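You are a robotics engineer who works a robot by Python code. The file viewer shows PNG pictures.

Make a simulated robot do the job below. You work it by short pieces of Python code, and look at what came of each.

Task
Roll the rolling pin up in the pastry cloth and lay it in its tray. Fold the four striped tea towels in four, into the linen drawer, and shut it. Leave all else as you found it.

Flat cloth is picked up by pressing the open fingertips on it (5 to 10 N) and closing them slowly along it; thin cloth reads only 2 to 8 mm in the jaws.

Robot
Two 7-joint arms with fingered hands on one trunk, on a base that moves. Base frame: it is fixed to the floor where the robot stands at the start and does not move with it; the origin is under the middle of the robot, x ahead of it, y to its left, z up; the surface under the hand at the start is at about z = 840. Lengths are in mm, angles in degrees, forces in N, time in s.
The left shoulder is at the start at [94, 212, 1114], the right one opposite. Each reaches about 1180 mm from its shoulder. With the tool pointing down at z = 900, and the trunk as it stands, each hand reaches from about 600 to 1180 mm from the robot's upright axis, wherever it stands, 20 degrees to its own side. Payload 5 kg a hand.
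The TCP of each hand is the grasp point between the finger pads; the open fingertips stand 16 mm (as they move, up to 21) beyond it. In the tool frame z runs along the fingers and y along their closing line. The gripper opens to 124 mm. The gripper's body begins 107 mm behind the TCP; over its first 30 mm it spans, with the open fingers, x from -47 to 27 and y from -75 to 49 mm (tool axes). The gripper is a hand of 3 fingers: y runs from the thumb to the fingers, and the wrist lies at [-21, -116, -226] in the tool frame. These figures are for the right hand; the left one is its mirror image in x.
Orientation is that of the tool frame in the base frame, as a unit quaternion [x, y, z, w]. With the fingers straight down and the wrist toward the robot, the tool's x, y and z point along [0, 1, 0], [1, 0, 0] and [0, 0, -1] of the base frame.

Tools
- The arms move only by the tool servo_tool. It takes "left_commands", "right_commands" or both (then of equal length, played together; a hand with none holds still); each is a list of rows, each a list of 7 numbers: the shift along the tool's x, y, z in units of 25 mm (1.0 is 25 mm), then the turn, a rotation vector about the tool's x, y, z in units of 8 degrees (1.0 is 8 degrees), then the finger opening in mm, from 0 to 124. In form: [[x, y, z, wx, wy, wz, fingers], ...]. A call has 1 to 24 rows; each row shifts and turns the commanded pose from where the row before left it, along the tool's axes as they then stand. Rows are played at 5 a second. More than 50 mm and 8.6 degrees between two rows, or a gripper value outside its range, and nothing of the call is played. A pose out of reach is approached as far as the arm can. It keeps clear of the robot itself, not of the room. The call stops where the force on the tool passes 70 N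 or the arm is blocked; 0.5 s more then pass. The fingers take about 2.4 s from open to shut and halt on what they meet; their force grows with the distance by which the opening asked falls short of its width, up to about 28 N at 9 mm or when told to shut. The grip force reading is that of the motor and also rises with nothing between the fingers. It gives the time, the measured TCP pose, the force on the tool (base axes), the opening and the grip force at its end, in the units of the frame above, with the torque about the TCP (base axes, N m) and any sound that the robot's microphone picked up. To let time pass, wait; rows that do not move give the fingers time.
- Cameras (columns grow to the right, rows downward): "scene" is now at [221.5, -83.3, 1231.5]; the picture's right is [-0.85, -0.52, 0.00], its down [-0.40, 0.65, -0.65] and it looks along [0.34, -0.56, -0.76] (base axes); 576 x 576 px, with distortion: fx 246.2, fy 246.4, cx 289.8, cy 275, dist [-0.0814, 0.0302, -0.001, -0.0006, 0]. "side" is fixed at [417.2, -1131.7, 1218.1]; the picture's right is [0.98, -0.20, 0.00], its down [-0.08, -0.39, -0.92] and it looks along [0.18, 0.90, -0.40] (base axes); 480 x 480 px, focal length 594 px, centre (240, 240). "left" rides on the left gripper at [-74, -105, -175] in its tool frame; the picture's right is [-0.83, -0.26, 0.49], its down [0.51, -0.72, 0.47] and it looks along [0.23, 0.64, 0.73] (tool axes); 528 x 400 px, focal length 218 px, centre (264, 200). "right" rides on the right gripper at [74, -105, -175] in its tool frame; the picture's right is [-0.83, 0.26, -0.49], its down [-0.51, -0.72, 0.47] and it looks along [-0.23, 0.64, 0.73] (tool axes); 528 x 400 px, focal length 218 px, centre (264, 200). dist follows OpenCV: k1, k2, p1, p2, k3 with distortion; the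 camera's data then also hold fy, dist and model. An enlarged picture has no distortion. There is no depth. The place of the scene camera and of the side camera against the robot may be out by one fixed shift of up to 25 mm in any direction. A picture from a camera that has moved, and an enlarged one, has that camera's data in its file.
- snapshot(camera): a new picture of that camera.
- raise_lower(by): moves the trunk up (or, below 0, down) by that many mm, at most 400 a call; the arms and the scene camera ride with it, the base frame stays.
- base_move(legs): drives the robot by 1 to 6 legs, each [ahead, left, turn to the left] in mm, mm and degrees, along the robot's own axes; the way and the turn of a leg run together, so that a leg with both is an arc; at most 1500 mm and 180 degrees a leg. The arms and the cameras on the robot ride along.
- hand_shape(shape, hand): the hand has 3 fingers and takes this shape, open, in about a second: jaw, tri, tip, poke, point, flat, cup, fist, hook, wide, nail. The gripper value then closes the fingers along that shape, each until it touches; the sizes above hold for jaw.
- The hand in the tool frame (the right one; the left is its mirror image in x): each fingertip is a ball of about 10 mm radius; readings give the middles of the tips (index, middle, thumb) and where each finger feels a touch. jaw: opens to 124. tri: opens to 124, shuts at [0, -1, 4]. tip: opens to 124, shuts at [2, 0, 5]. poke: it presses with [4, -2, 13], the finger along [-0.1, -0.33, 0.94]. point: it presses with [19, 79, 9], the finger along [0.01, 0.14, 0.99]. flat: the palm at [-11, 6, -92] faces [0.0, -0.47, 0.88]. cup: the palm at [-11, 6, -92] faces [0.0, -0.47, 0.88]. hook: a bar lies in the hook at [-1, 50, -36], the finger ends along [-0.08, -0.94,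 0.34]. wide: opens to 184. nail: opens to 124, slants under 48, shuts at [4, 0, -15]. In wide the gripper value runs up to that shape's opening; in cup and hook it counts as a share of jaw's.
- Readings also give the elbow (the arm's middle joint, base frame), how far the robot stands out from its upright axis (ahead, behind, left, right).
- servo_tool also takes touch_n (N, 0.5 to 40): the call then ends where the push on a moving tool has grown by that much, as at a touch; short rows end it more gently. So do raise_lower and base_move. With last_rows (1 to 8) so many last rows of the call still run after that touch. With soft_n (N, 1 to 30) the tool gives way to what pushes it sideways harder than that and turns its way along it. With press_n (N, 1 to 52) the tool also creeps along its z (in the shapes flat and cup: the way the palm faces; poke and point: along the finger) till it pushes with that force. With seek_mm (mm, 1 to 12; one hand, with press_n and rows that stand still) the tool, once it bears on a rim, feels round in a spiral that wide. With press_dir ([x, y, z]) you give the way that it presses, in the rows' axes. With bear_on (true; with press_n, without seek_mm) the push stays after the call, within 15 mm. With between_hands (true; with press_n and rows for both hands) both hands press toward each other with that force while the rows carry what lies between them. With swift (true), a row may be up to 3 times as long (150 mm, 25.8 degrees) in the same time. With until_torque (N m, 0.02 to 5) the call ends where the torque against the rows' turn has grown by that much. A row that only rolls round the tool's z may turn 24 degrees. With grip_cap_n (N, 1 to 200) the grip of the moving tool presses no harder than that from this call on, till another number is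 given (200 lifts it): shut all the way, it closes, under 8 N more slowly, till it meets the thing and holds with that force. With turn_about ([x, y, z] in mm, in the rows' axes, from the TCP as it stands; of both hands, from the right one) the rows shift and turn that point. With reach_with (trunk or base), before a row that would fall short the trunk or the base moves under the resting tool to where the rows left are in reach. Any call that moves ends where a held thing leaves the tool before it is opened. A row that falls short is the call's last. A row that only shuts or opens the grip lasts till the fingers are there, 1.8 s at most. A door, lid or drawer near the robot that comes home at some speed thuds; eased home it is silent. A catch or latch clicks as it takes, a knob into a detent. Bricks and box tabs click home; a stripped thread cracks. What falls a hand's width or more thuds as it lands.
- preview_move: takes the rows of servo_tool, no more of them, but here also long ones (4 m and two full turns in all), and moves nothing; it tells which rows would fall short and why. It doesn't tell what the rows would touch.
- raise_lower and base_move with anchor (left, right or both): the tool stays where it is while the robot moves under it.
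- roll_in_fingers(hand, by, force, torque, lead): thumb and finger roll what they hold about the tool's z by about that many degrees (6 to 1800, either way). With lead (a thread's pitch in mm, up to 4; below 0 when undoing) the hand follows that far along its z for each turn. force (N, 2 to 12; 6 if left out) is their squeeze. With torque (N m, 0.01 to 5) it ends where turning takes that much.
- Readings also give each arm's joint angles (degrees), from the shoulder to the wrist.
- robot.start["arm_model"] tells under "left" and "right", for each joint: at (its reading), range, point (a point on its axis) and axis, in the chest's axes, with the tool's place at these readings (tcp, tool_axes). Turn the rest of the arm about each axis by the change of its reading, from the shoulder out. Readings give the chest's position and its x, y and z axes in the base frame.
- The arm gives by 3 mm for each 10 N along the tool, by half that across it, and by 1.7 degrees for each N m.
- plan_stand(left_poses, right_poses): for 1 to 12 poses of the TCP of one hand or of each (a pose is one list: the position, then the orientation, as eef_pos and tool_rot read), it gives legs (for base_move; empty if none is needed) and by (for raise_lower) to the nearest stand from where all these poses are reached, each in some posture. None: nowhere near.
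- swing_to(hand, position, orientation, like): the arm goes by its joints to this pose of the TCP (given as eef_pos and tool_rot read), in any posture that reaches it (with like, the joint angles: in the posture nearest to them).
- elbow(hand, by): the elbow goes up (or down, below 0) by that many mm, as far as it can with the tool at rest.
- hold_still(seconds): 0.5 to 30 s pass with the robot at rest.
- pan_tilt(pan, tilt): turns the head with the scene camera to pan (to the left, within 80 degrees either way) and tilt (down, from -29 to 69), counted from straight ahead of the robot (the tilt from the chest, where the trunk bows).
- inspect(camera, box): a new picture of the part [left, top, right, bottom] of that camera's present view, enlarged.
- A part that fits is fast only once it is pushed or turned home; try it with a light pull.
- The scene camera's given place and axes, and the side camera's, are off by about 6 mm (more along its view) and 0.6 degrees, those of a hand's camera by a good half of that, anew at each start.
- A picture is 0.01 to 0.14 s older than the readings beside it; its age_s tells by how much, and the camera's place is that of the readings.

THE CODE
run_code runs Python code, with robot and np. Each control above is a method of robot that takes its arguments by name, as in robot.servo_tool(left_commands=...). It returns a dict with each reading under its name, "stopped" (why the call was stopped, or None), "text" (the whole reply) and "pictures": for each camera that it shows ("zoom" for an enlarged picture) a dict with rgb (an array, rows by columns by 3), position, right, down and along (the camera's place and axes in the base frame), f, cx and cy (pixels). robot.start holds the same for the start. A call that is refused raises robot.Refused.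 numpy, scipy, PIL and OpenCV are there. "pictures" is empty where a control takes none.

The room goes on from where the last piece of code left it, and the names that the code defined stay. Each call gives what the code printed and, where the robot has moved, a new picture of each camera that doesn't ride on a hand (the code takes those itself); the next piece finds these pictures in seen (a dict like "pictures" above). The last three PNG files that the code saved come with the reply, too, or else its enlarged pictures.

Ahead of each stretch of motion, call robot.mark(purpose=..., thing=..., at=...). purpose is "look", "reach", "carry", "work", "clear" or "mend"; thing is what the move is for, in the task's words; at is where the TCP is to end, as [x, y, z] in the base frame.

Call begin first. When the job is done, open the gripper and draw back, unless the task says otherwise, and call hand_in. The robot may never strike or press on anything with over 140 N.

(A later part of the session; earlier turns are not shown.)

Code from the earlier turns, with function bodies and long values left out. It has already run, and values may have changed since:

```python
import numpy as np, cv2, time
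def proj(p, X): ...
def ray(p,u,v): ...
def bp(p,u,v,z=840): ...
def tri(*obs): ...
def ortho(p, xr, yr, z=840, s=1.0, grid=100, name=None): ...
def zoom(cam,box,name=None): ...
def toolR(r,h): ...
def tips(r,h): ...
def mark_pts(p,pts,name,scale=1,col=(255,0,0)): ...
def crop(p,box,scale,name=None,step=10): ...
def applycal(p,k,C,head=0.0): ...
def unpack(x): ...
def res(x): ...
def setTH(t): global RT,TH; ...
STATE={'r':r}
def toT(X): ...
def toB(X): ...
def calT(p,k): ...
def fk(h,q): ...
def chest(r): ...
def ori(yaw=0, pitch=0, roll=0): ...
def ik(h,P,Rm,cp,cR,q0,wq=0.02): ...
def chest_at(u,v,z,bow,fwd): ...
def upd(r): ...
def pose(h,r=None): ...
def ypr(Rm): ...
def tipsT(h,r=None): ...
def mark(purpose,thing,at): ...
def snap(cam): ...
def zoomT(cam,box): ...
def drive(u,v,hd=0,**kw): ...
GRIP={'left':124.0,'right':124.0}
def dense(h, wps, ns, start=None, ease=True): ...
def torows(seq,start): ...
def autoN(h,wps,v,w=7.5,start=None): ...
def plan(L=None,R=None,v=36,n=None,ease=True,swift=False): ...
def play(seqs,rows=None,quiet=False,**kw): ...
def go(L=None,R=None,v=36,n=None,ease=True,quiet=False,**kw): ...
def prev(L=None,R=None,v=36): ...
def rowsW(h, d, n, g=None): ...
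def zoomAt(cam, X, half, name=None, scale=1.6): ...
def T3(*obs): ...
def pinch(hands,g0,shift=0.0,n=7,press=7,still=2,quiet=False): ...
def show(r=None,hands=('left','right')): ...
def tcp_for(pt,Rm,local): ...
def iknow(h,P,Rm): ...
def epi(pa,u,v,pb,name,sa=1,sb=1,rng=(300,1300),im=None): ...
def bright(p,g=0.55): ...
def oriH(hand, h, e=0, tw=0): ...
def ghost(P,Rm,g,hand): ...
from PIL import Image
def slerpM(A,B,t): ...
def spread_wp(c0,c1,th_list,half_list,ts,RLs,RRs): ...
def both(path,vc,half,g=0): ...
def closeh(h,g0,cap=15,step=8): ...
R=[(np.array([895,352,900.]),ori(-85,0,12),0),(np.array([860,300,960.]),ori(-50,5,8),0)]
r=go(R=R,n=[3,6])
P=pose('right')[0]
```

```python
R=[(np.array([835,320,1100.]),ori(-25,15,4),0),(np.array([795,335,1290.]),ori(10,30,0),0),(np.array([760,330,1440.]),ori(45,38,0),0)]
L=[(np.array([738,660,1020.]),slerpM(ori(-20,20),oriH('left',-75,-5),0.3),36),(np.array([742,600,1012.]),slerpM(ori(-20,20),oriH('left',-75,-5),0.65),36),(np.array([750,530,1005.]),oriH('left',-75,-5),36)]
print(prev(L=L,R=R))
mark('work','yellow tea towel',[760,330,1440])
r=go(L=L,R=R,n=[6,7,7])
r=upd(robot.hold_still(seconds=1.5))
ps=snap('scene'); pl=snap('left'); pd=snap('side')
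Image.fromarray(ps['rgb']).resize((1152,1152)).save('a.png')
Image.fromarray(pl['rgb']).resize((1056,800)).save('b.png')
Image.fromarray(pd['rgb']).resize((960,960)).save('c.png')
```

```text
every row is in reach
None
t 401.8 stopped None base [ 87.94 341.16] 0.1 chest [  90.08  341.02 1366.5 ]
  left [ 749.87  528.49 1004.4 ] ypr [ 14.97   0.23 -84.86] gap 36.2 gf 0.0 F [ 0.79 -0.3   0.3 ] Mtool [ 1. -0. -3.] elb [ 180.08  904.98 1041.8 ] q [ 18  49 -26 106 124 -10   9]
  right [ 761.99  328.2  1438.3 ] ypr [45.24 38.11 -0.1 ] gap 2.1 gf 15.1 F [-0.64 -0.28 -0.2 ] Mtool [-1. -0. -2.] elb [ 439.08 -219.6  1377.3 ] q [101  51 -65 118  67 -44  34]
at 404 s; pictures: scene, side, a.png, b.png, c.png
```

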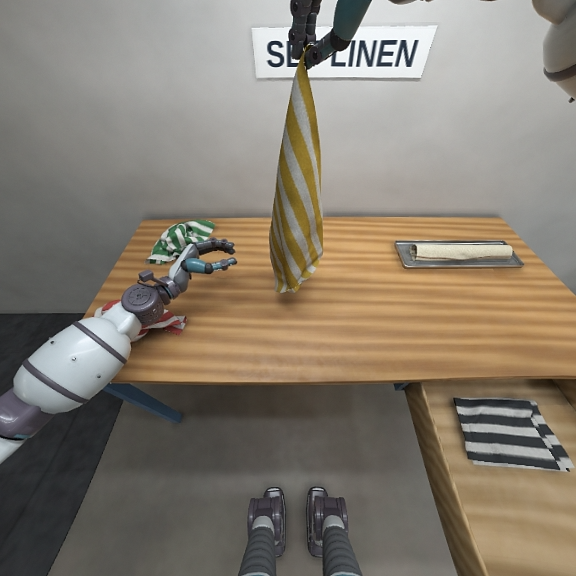

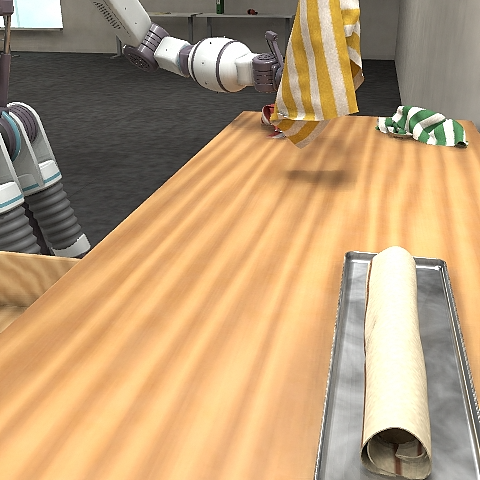

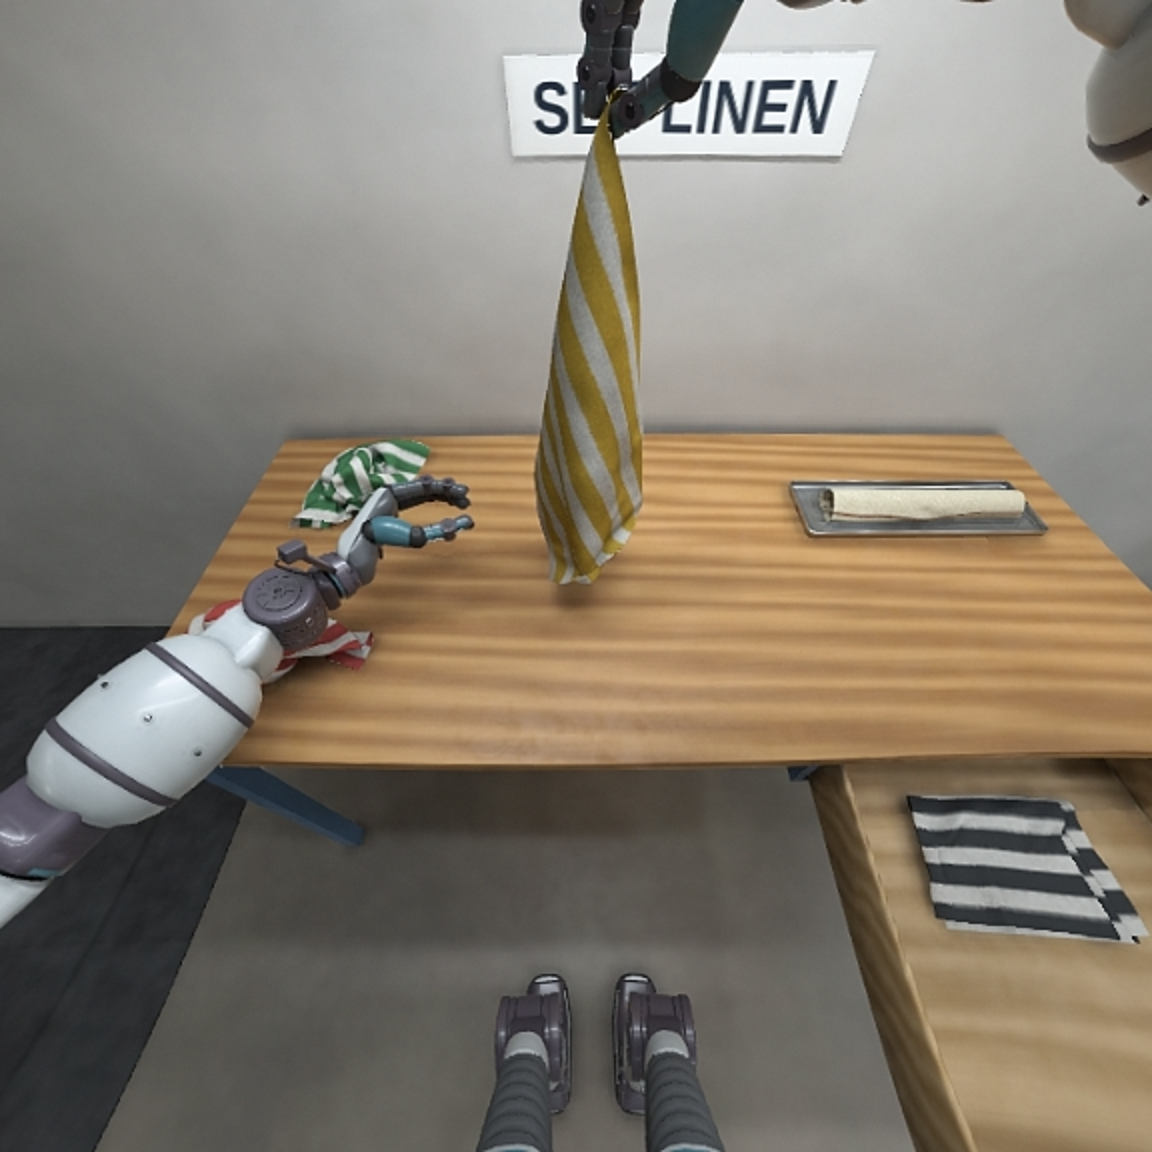

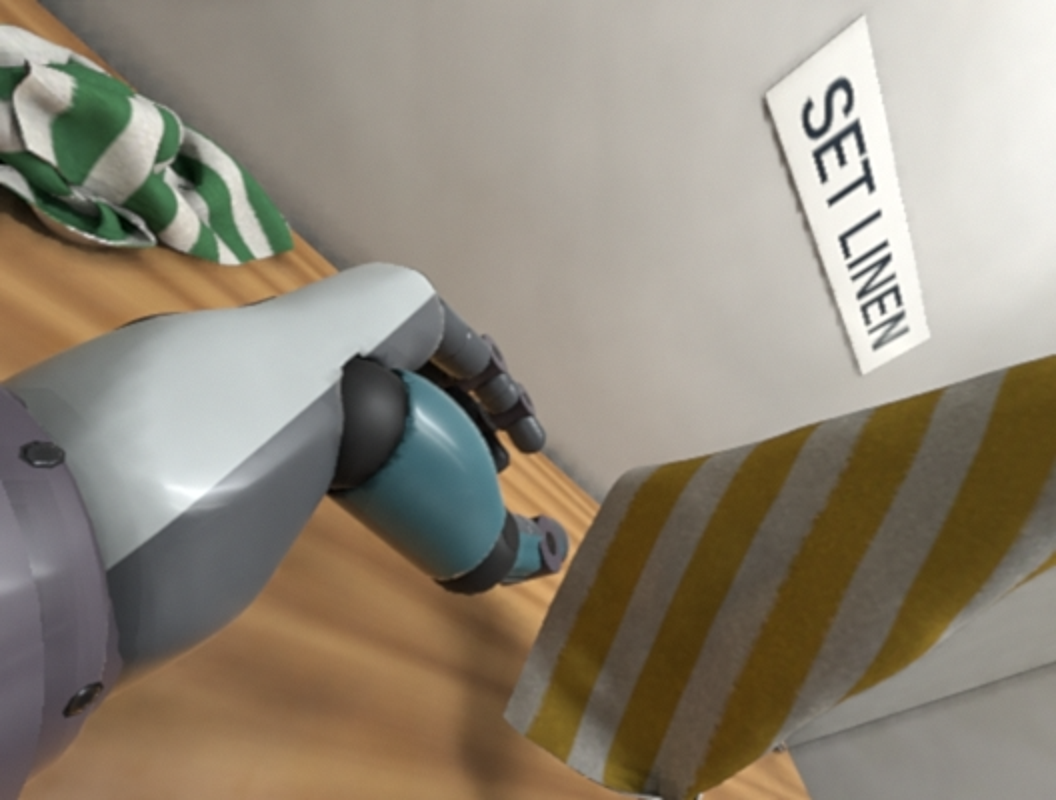

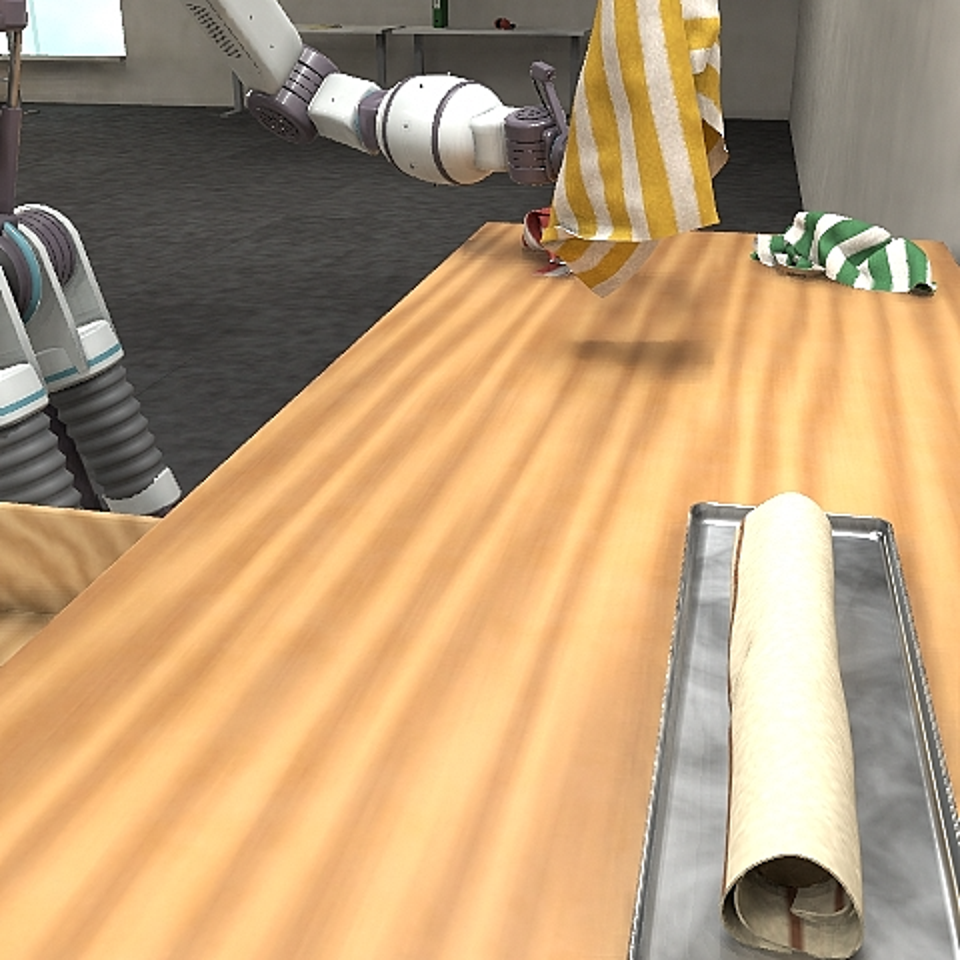

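```python
R=[(np.array([752,290,1438.]),ori(88,36,0),0),(np.array([745,255,1436.]),ori(128,34,0),0)]
L=[(np.array([768,490,1005.]),oriH('left',-88,-5),36),(np.array([785,450,1003.]),oriH('left',-98,-5),36)]
print(prev(L=L,R=R))
mark('reach','yellow tea towel, second corner',[785,450,1003])
r=go(L=L,R=R,n=[7,7])
r=upd(robot.hold_still(seconds=1.5))
ps=snap('scene'); pl=snap('left'); pd=snap('side')
Image.fromarray(ps['rgb']).resize((1152,1152)).save('a.png')
Image.fromarray(pl['rgb']).resize((1056,800)).save('b.png')
Image.fromarray(pd['rgb']).resize((960,960)).save('c.png')
```

```text
every row is in reach
None
t 411.3 stopped None base [ 87.94 341.16] 0.1 chest [  90.21  340.97 1366.2 ]
  left [ 783.84  449.26 1004.6 ] ypr [ -8.    -0.15 -85.1 ] gap 36.2 gf 0.1 F [ 0.45 -0.02  0.2 ] Mtool [3. 3. 1.] elb [ 283.83  839.63 1021.  ] q [ 34  39 -31  89 127 -38   4]
  right [ 743.12  254.78 1435.1 ] ypr [127.79  34.1    0.1 ] gap 2.1 gf 14.2 F [ 0.59  0.15 -0.8 ] Mtool [ 0. -3.  1.] elb [ 545.32  -72.46 1342.3 ] q [  96   28  -52   66  146 -106  -63]
at 413 s; pictures: scene, side, a.png, b.png, c.png
```

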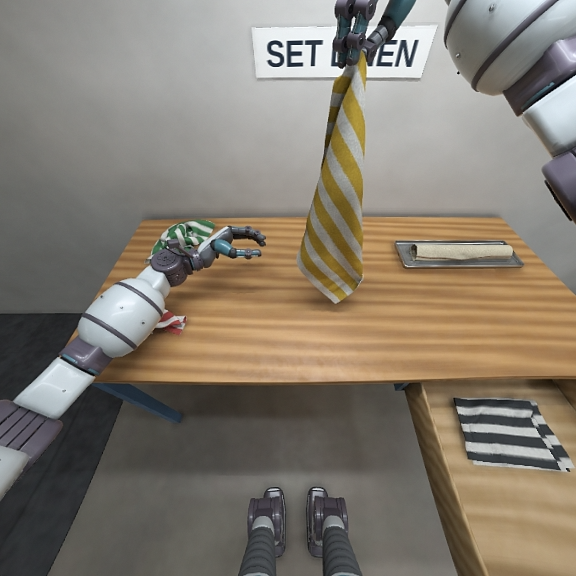

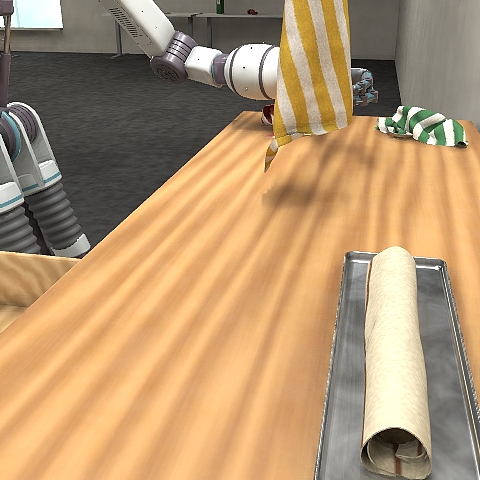

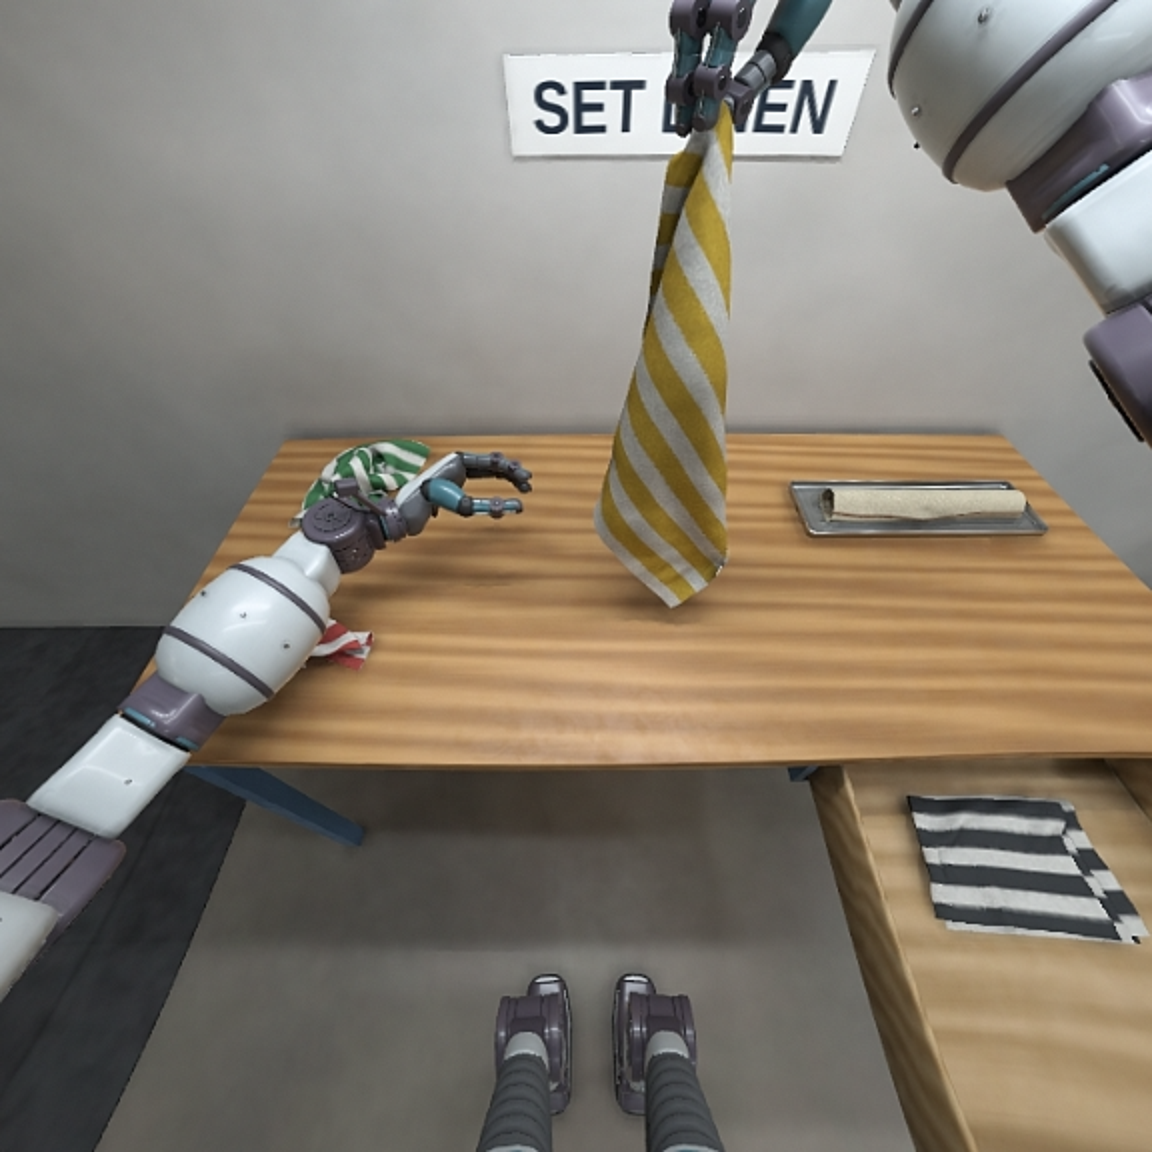

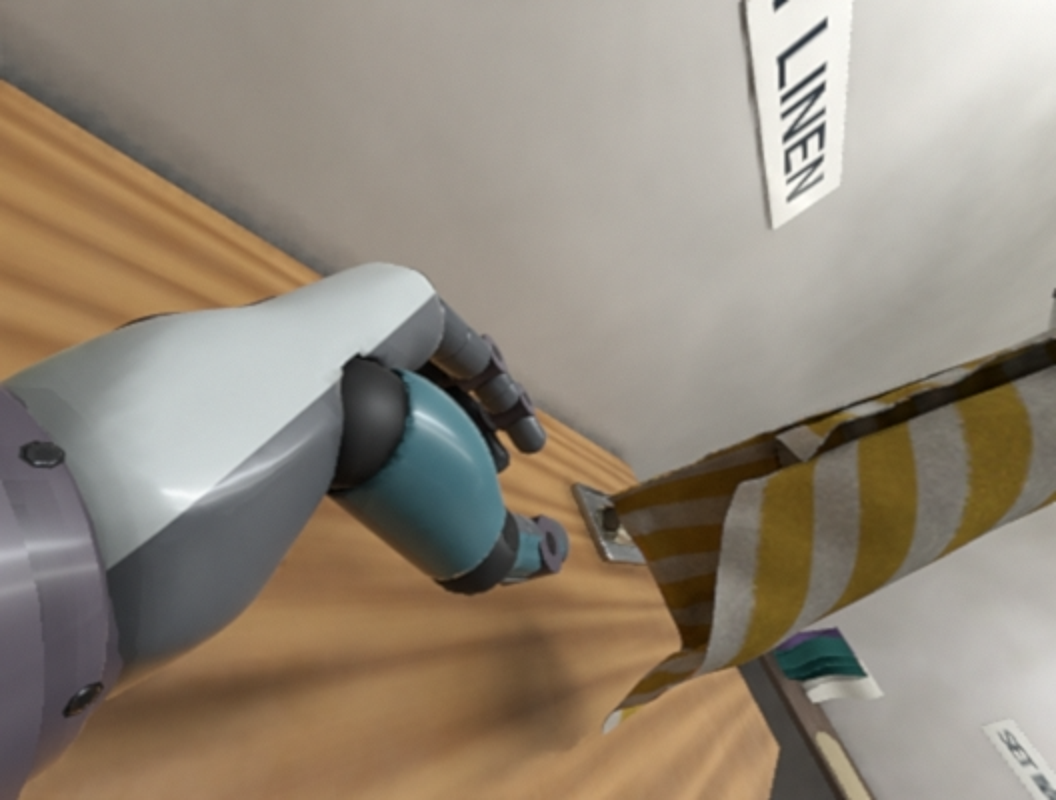

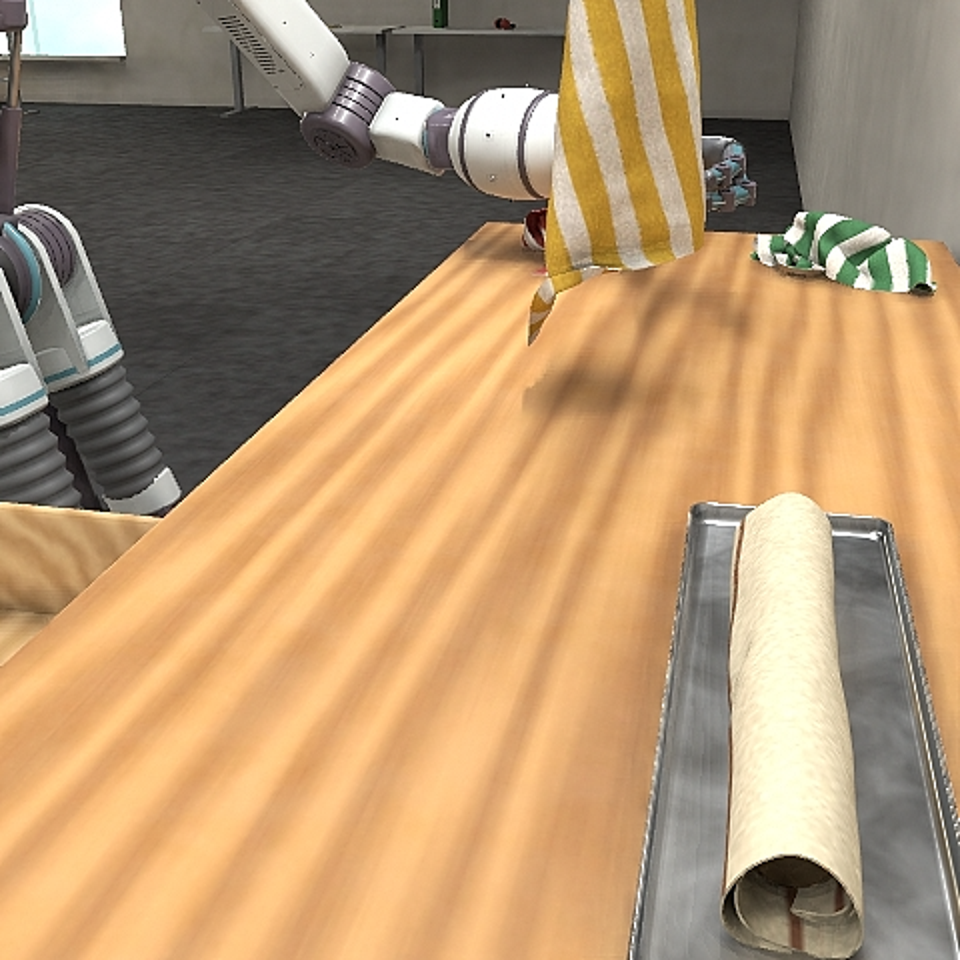

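```python
X=np.array([790,280,985.])
z2=zoomAt('left',X,90,name='b.png')
Image.fromarray(bright(z2,0.6)['rgb'] if isinstance(bright(z2,0.6),dict) else bright(z2,0.6)).resize((int(z2['rgb'].shape[1]*1.6),int(z2['rgb'].shape[0]*1.6))).save('b.png')
z3=zoomAt('side',X,80,name='c.png')
pr=snap('right'); Image.fromarray(pr['rgb']).resize((1056,800)).save('a.png')
```

```text
at 415 s; pictures: b.png, c.png, a.png
```

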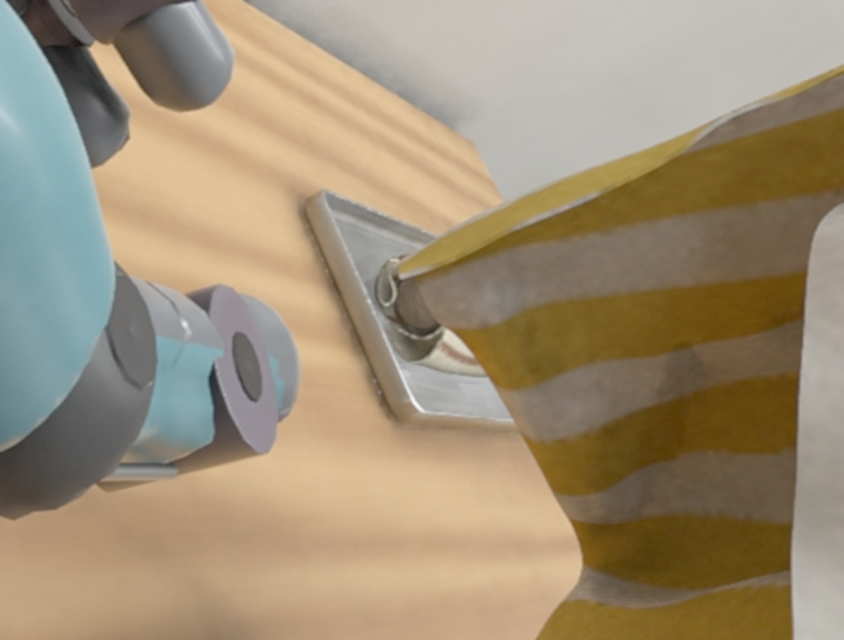

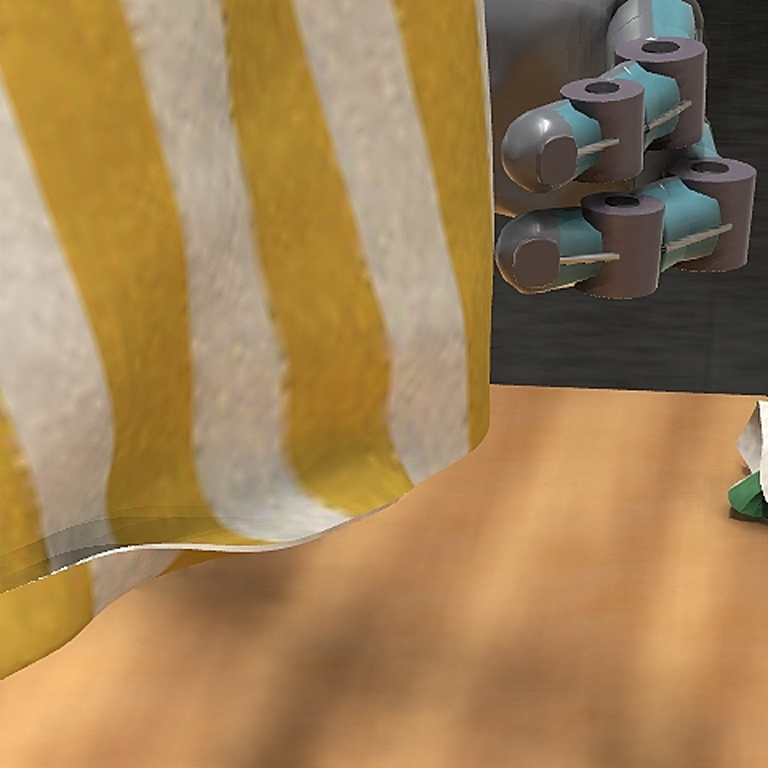

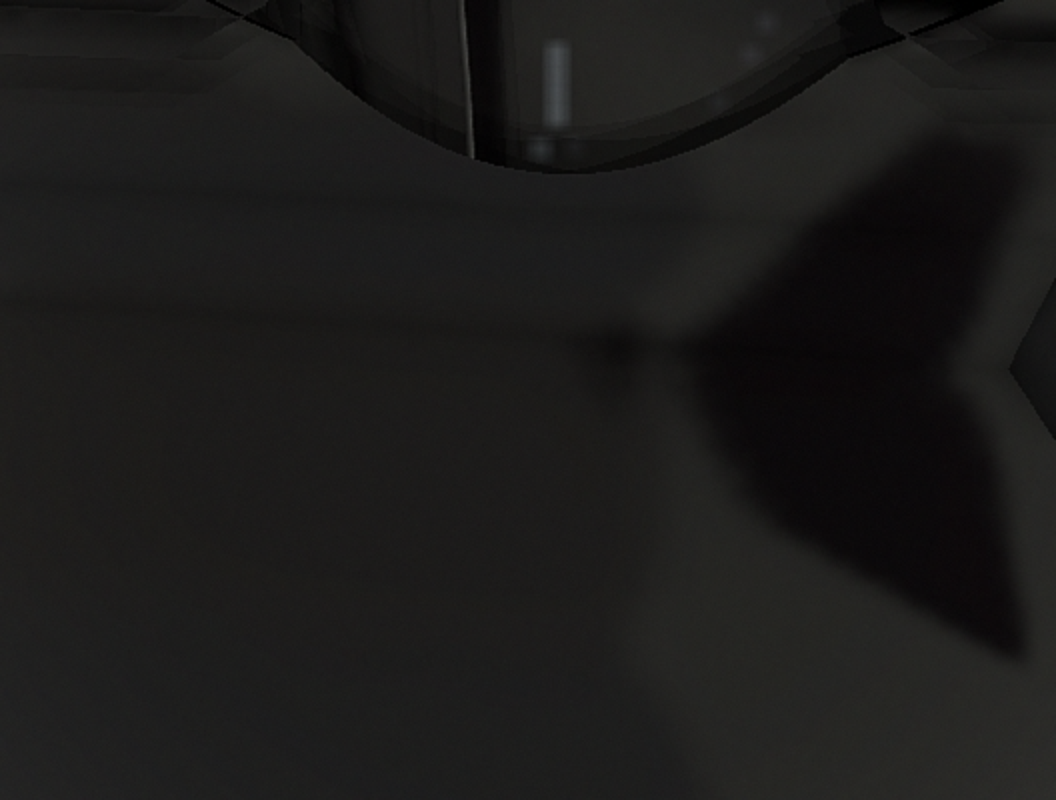

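```python
for a,b in [((400,276),(489,425)),((403,262),(470,452)),((440,325),(413,487)),((497,387),(350,517)),((525,440),(260,546)),((555,493),(140,548))]:
    print(T3((z2,1.6,*a),(z3,1.6,*b)))
ps=snap('scene')
zs=zoomAt('scene',np.array([720,300,1000.]),130,name='a.png')
z4=zoomAt('left',np.array([720,320,1010.]),110,name='b.png')
```

```text
(array([810.6 , 265.79, 979.93]), array([1.7, 1.7]))
(array([811.78, 257.49, 978.23]), array([3.1, 3.1]))
(array([798.9 , 233.04, 974.39]), array([0.2, 0.2]))
(array([784.58, 200.52, 974.14]), array([4.4, 4.4]))
(array([768.17, 188.16, 970.92]), array([4.4, 4.4]))
(array([747.78, 184.68, 970.78]), array([1.7, 1.7]))
at 415 s; pictures: a.png, b.png
```

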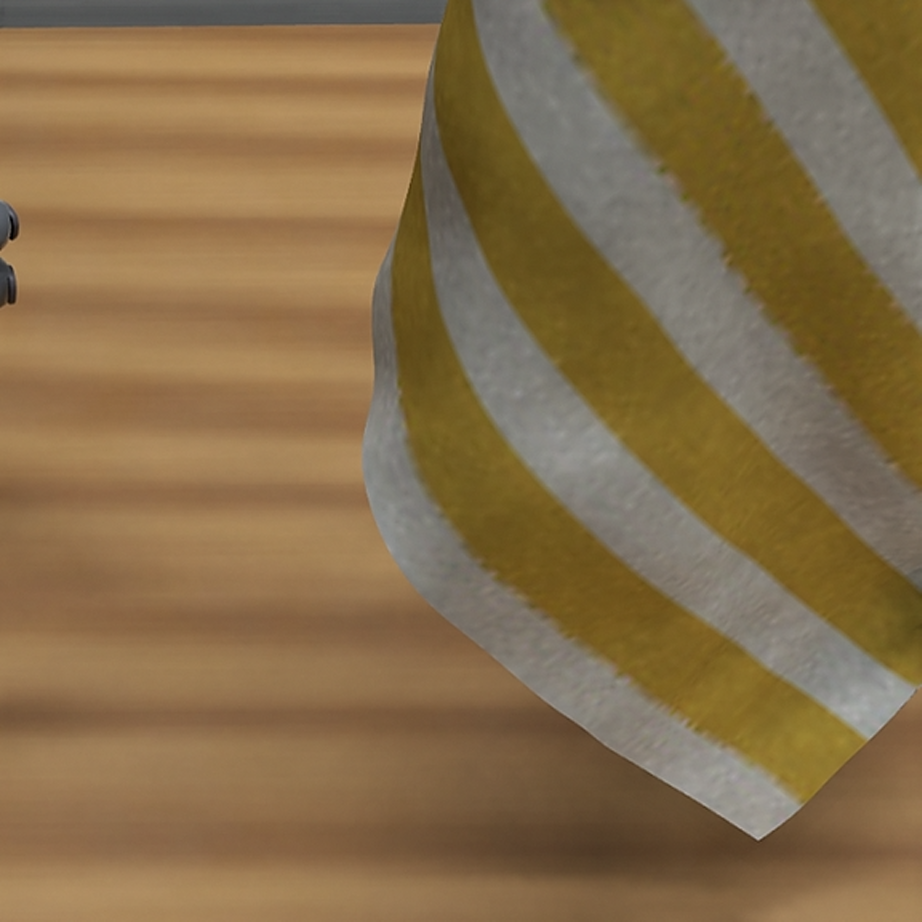

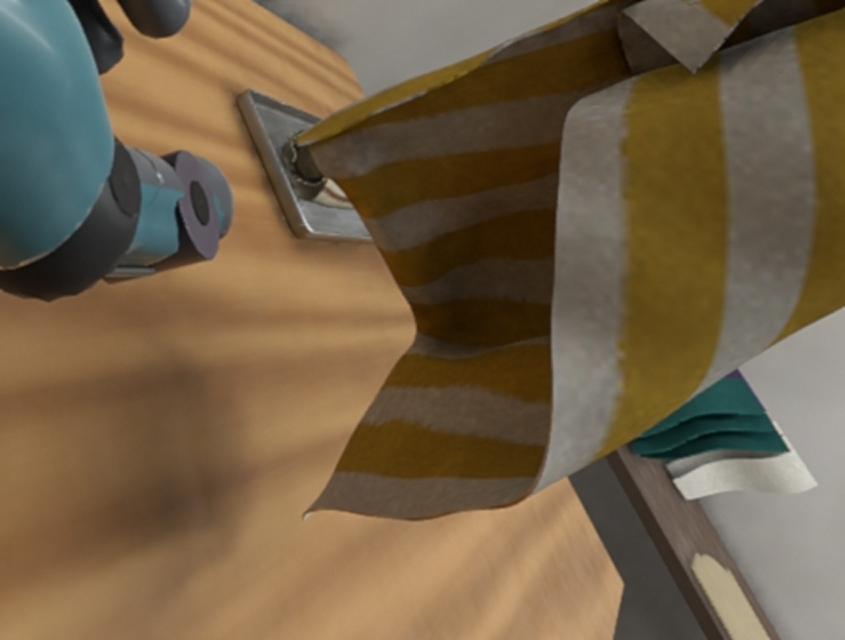

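```python
mark('reach','yellow tea towel, second corner',[811,259,999])
r=go(L=[(np.array([818,320,1002.]),oriH('left',-98,-6),36)],n=[5])
z5=zoomAt('left',np.array([811,262,990.]),55,name='b.png')
Image.fromarray(bright(z5,0.6)['rgb'] if isinstance(bright(z5,0.6),dict) else bright(z5,0.6)).resize((int(z5['rgb'].shape[1]*1.6),int(z5['rgb'].shape[0]*1.6))).save('b.png')
z6=zoomAt('side',np.array([800,280,985.]),80,name='c.png')
```

```text
t 416.5 stopped None base [ 87.94 341.16] 0.1 chest [  90.28  341.55 1365.9 ]
  left [ 818.47  322.05 1000.5 ] ypr [ -7.97  -0.   -84.16] gap 36.2 gf 0.0 F [ 0.43 -0.47  0.2 ] Mtool [-1.  2.  2.] elb [ 352.03  778.16 1014.4 ] q [ 42  31 -42  86 119 -29   9]
at 418 s; pictures: scene, side, b.png, c.png
```

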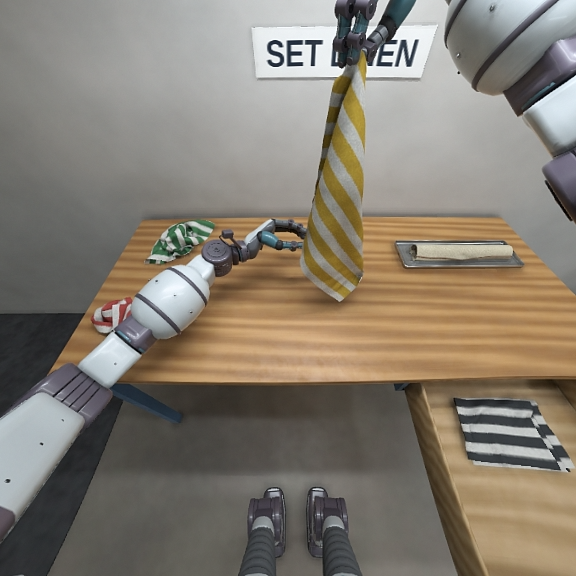

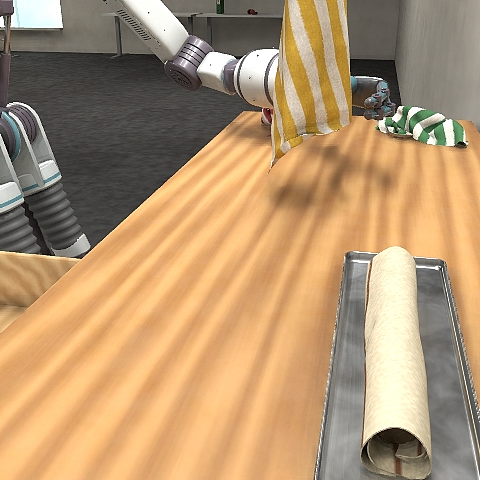

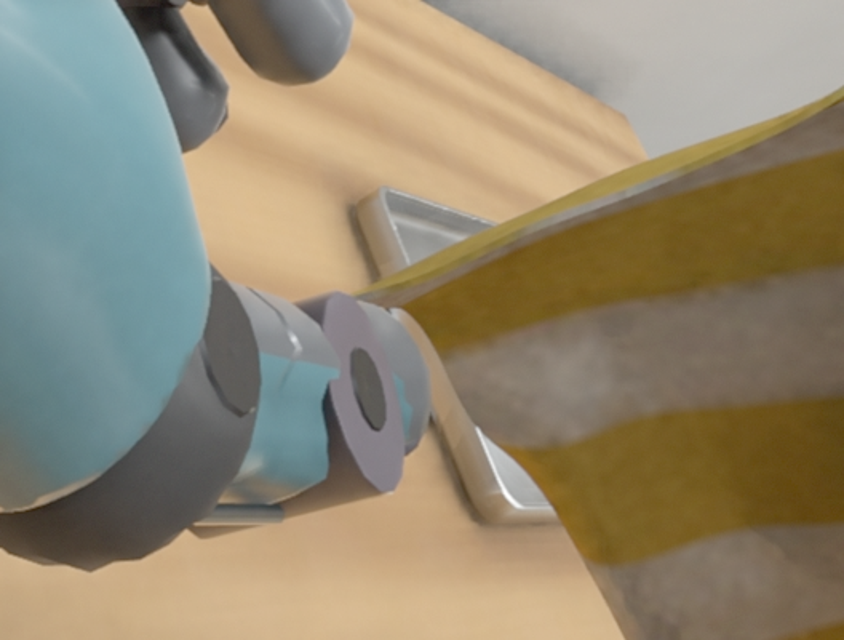

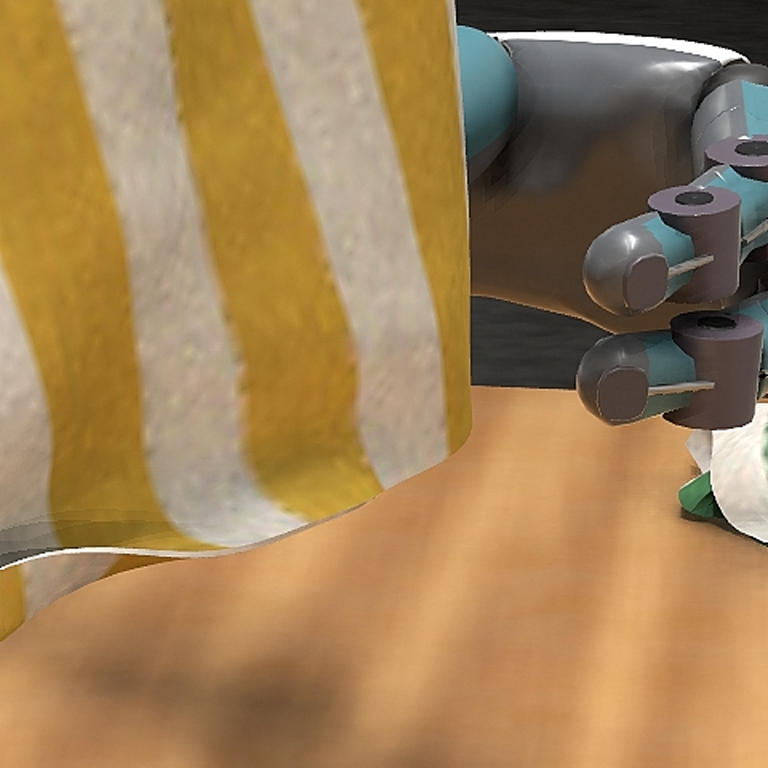

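```python
print('4/5',T3((z2,1.6,440,325),(z5,1.6,503,447)),T3((z2,1.6,440,325),(z5,1.6,503,447),(z6,1.6,225,549)))
print('5/6',T3((z2,1.6,497,387),(z5,1.6,588,563)),T3((z2,1.6,497,387),(z5,1.6,588,563),(z6,1.6,100,549)))
print('3/4',T3((z5,1.6,443,358),(z6,1.6,312,522)))
print('2/3',T3((z5,1.6,402,308),(z6,1.6,384,490)))
print('tip',T3((z2,1.6,400,276),(z6,1.6,470,425)),T3((z2,1.6,400,276),(z5,1.6,352,299)))
epi(z2,400,276,z5,'a.png',1.6,1.6,rng=(250,450))
```

```text
4/5 (array([805.31, 191.25, 963.05]), array([3.3, 3.3])) (array([791.11, 214.54, 969.55]), array([11.6,  7.4, 18.1]))
5/6 (array([774.84, 215.31, 978.88]), array([3.1, 3.1])) (array([768.84, 193.51, 971.06]), array([12.5,  5.9, 18.4]))
3/4 (array([801.47, 229.01, 972.19]), array([12.6, 12.6]))
2/3 (array([811.69, 245.09, 975.43]), array([9.8, 9.8]))
tip (array([814.42, 261.53, 979.78]), array([4.5, 4.5])) (array([809.37, 282.01, 985.85]), array([5.2, 5.2]))
at 418 s; pictures: a.png
```

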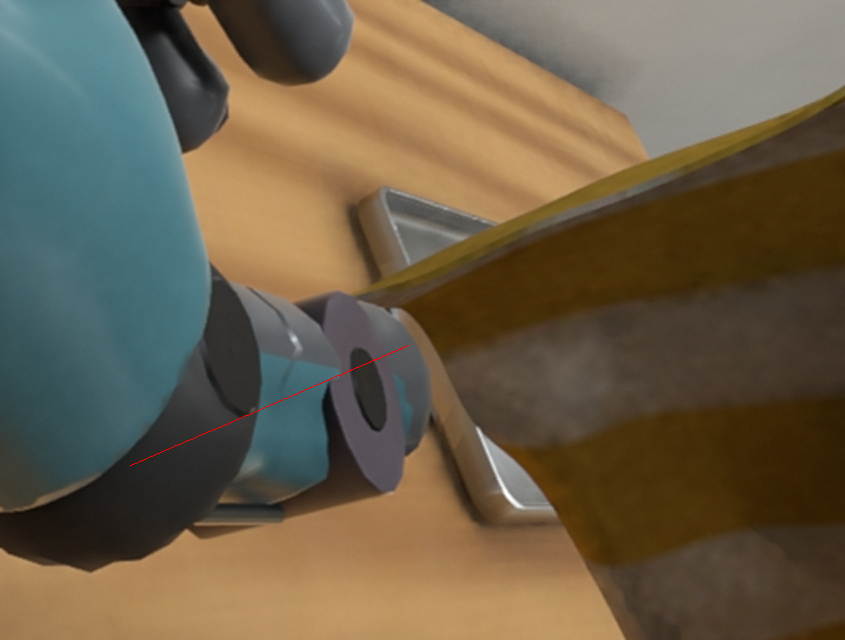

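```python
r=upd(robot.hold_still(seconds=0.5))
z5=zoomAt('left',np.array([800,300,1000.]),75,name='b.png')
Image.fromarray(bright(z5,0.6)['rgb'] if isinstance(bright(z5,0.6),dict) else bright(z5,0.6)).resize((int(z5['rgb'].shape[1]*1.6),int(z5['rgb'].shape[0]*1.6))).save('b.png')
z6=zoomAt('side',np.array([790,280,1010.]),100,name='c.png')
zs=zoomAt('scene',np.array([790,320,1000.]),80,name='a.png')
print(tipsT('left'))
print([k for k in STATE['r'].keys() if 'touch' in k], [l for l in STATE['r']['text'].split('\n') if 'touch' in l])
```

```text
[[ 844.93  312.55 1007.24]
 [ 845.76  314.32  983.  ]
 [ 789.14  321.58  999.69]]
[] []
at 420 s; pictures: scene, side, b.png, c.png, a.png
```

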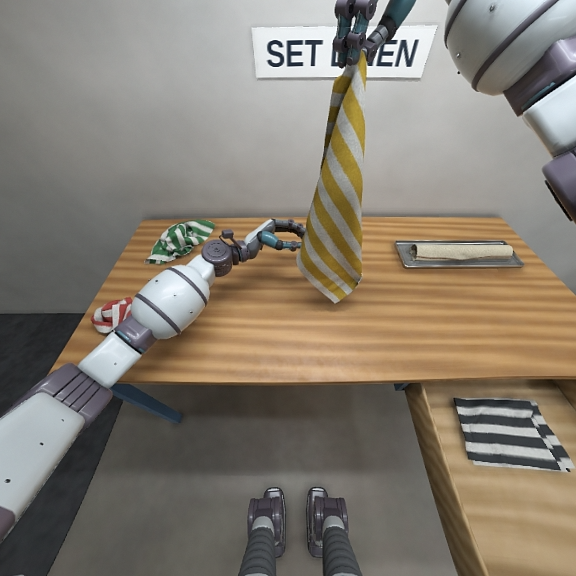

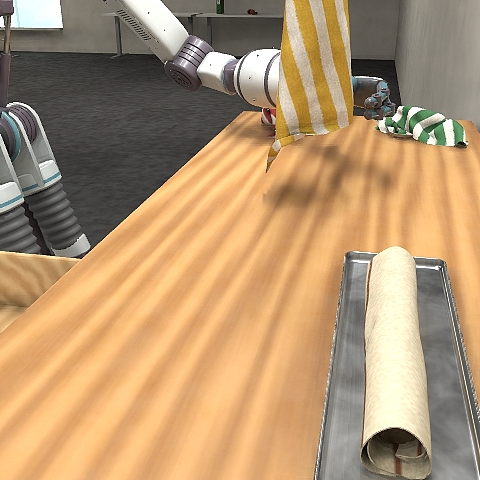

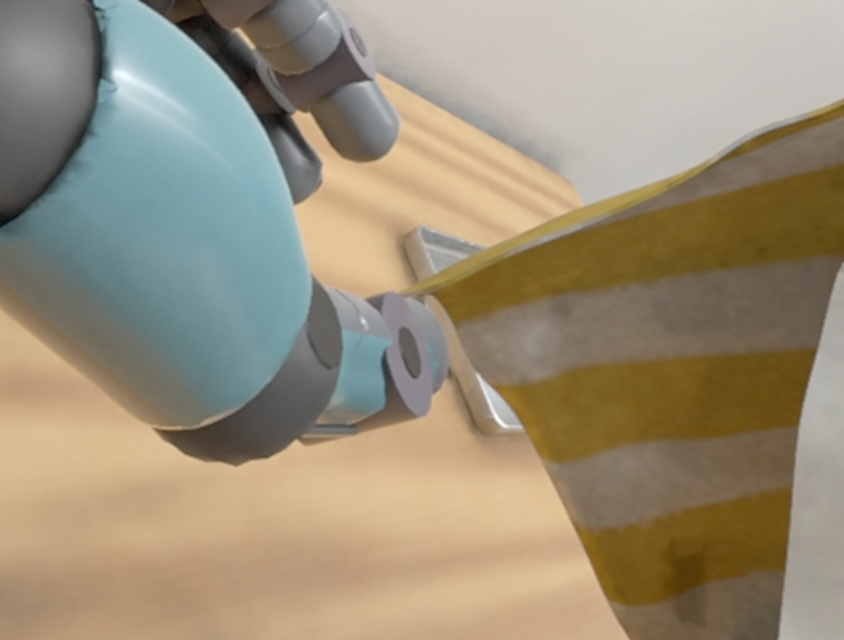

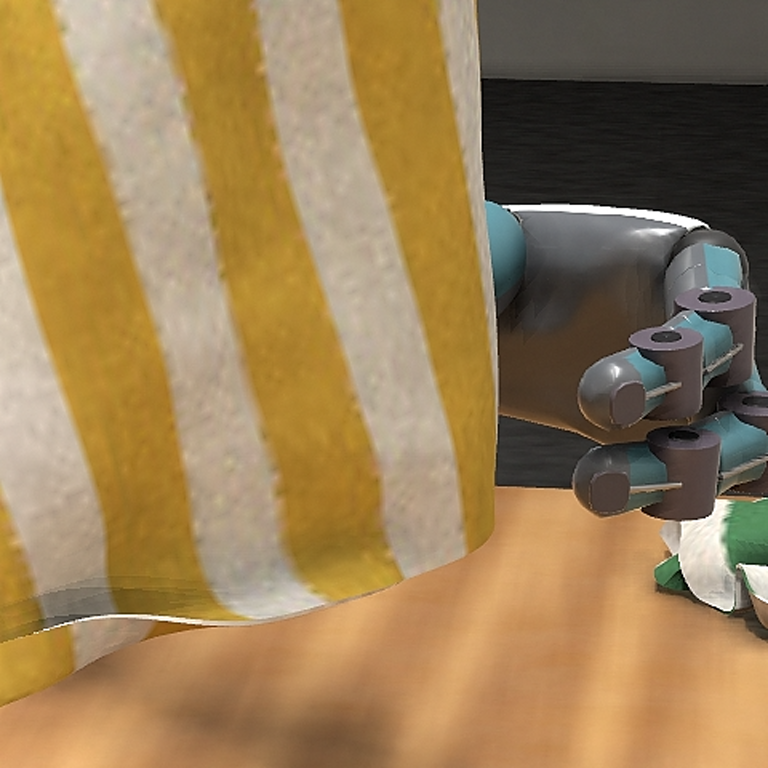

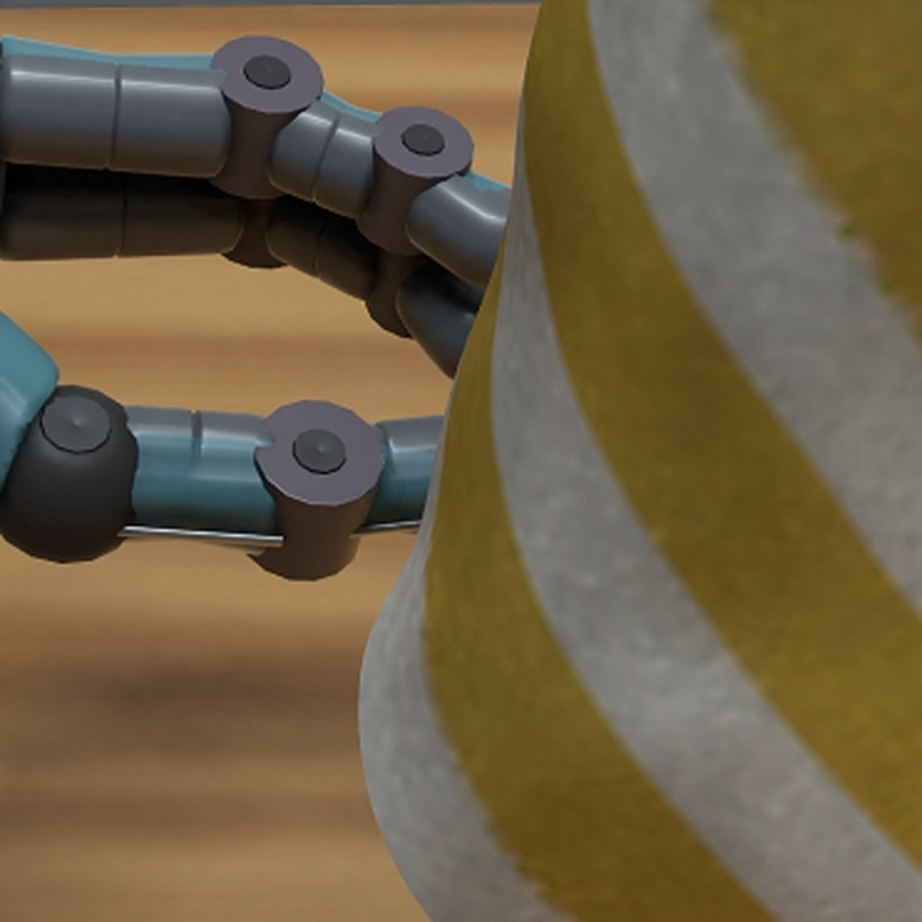

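```python
for nm,a,b in [('2/3',(432,293),(495,530)),('3/4',(457,323),(467,553)),('4/5',(497,384),(402,578))]:
    print(nm,T3((z5,1.6,*a),(z6,1.6,*b)))
mark('reach','yellow tea towel, second corner',[798,304,1004])
r=go(L=[(np.array([808,340,1003.]),oriH('left',-88,-6),36),(np.array([785,348,1005.]),oriH('left',-72,-7),36)],n=[2,3])
r=upd(robot.hold_still(seconds=1.0))
z7=zoomAt('left',np.array([795,300,995.]),70,name='b.png')
Image.fromarray(bright(z7,0.6)['rgb'] if isinstance(bright(z7,0.6),dict) else bright(z7,0.6)).resize((int(z7['rgb'].shape[1]*1.6),int(z7['rgb'].shape[0]*1.6))).save('b.png')
z8=zoomAt('side',np.array([790,280,1010.]),100,name='c.png')
zs=zoomAt('scene',np.array([790,320,1000.]),80,name='a.png')
```

```text
2/3 (array([821.65, 248.26, 981.85]), array([0.9, 0.9]))
3/4 (array([815.25, 232.31, 978.93]), array([0.5, 0.5]))
4/5 (array([799.16, 213.36, 975.68]), array([0.8, 0.8]))
t 422.1 stopped None base [ 87.94 341.16] 0.1 chest [  90.66  340.95 1365.7 ]
  left [ 784.71  347.73 1007.3 ] ypr [ 17.8   -0.03 -83.11] gap 36.2 gf 0.1 F [ 0.44 -0.24  0.2 ] Mtool [-3. -0. -0.] elb [ 374.12  882.46 1132.5 ] q [ 60  48 -82 107 132  26  15]
at 423 s; pictures: scene, side, b.png, c.png, a.png
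```

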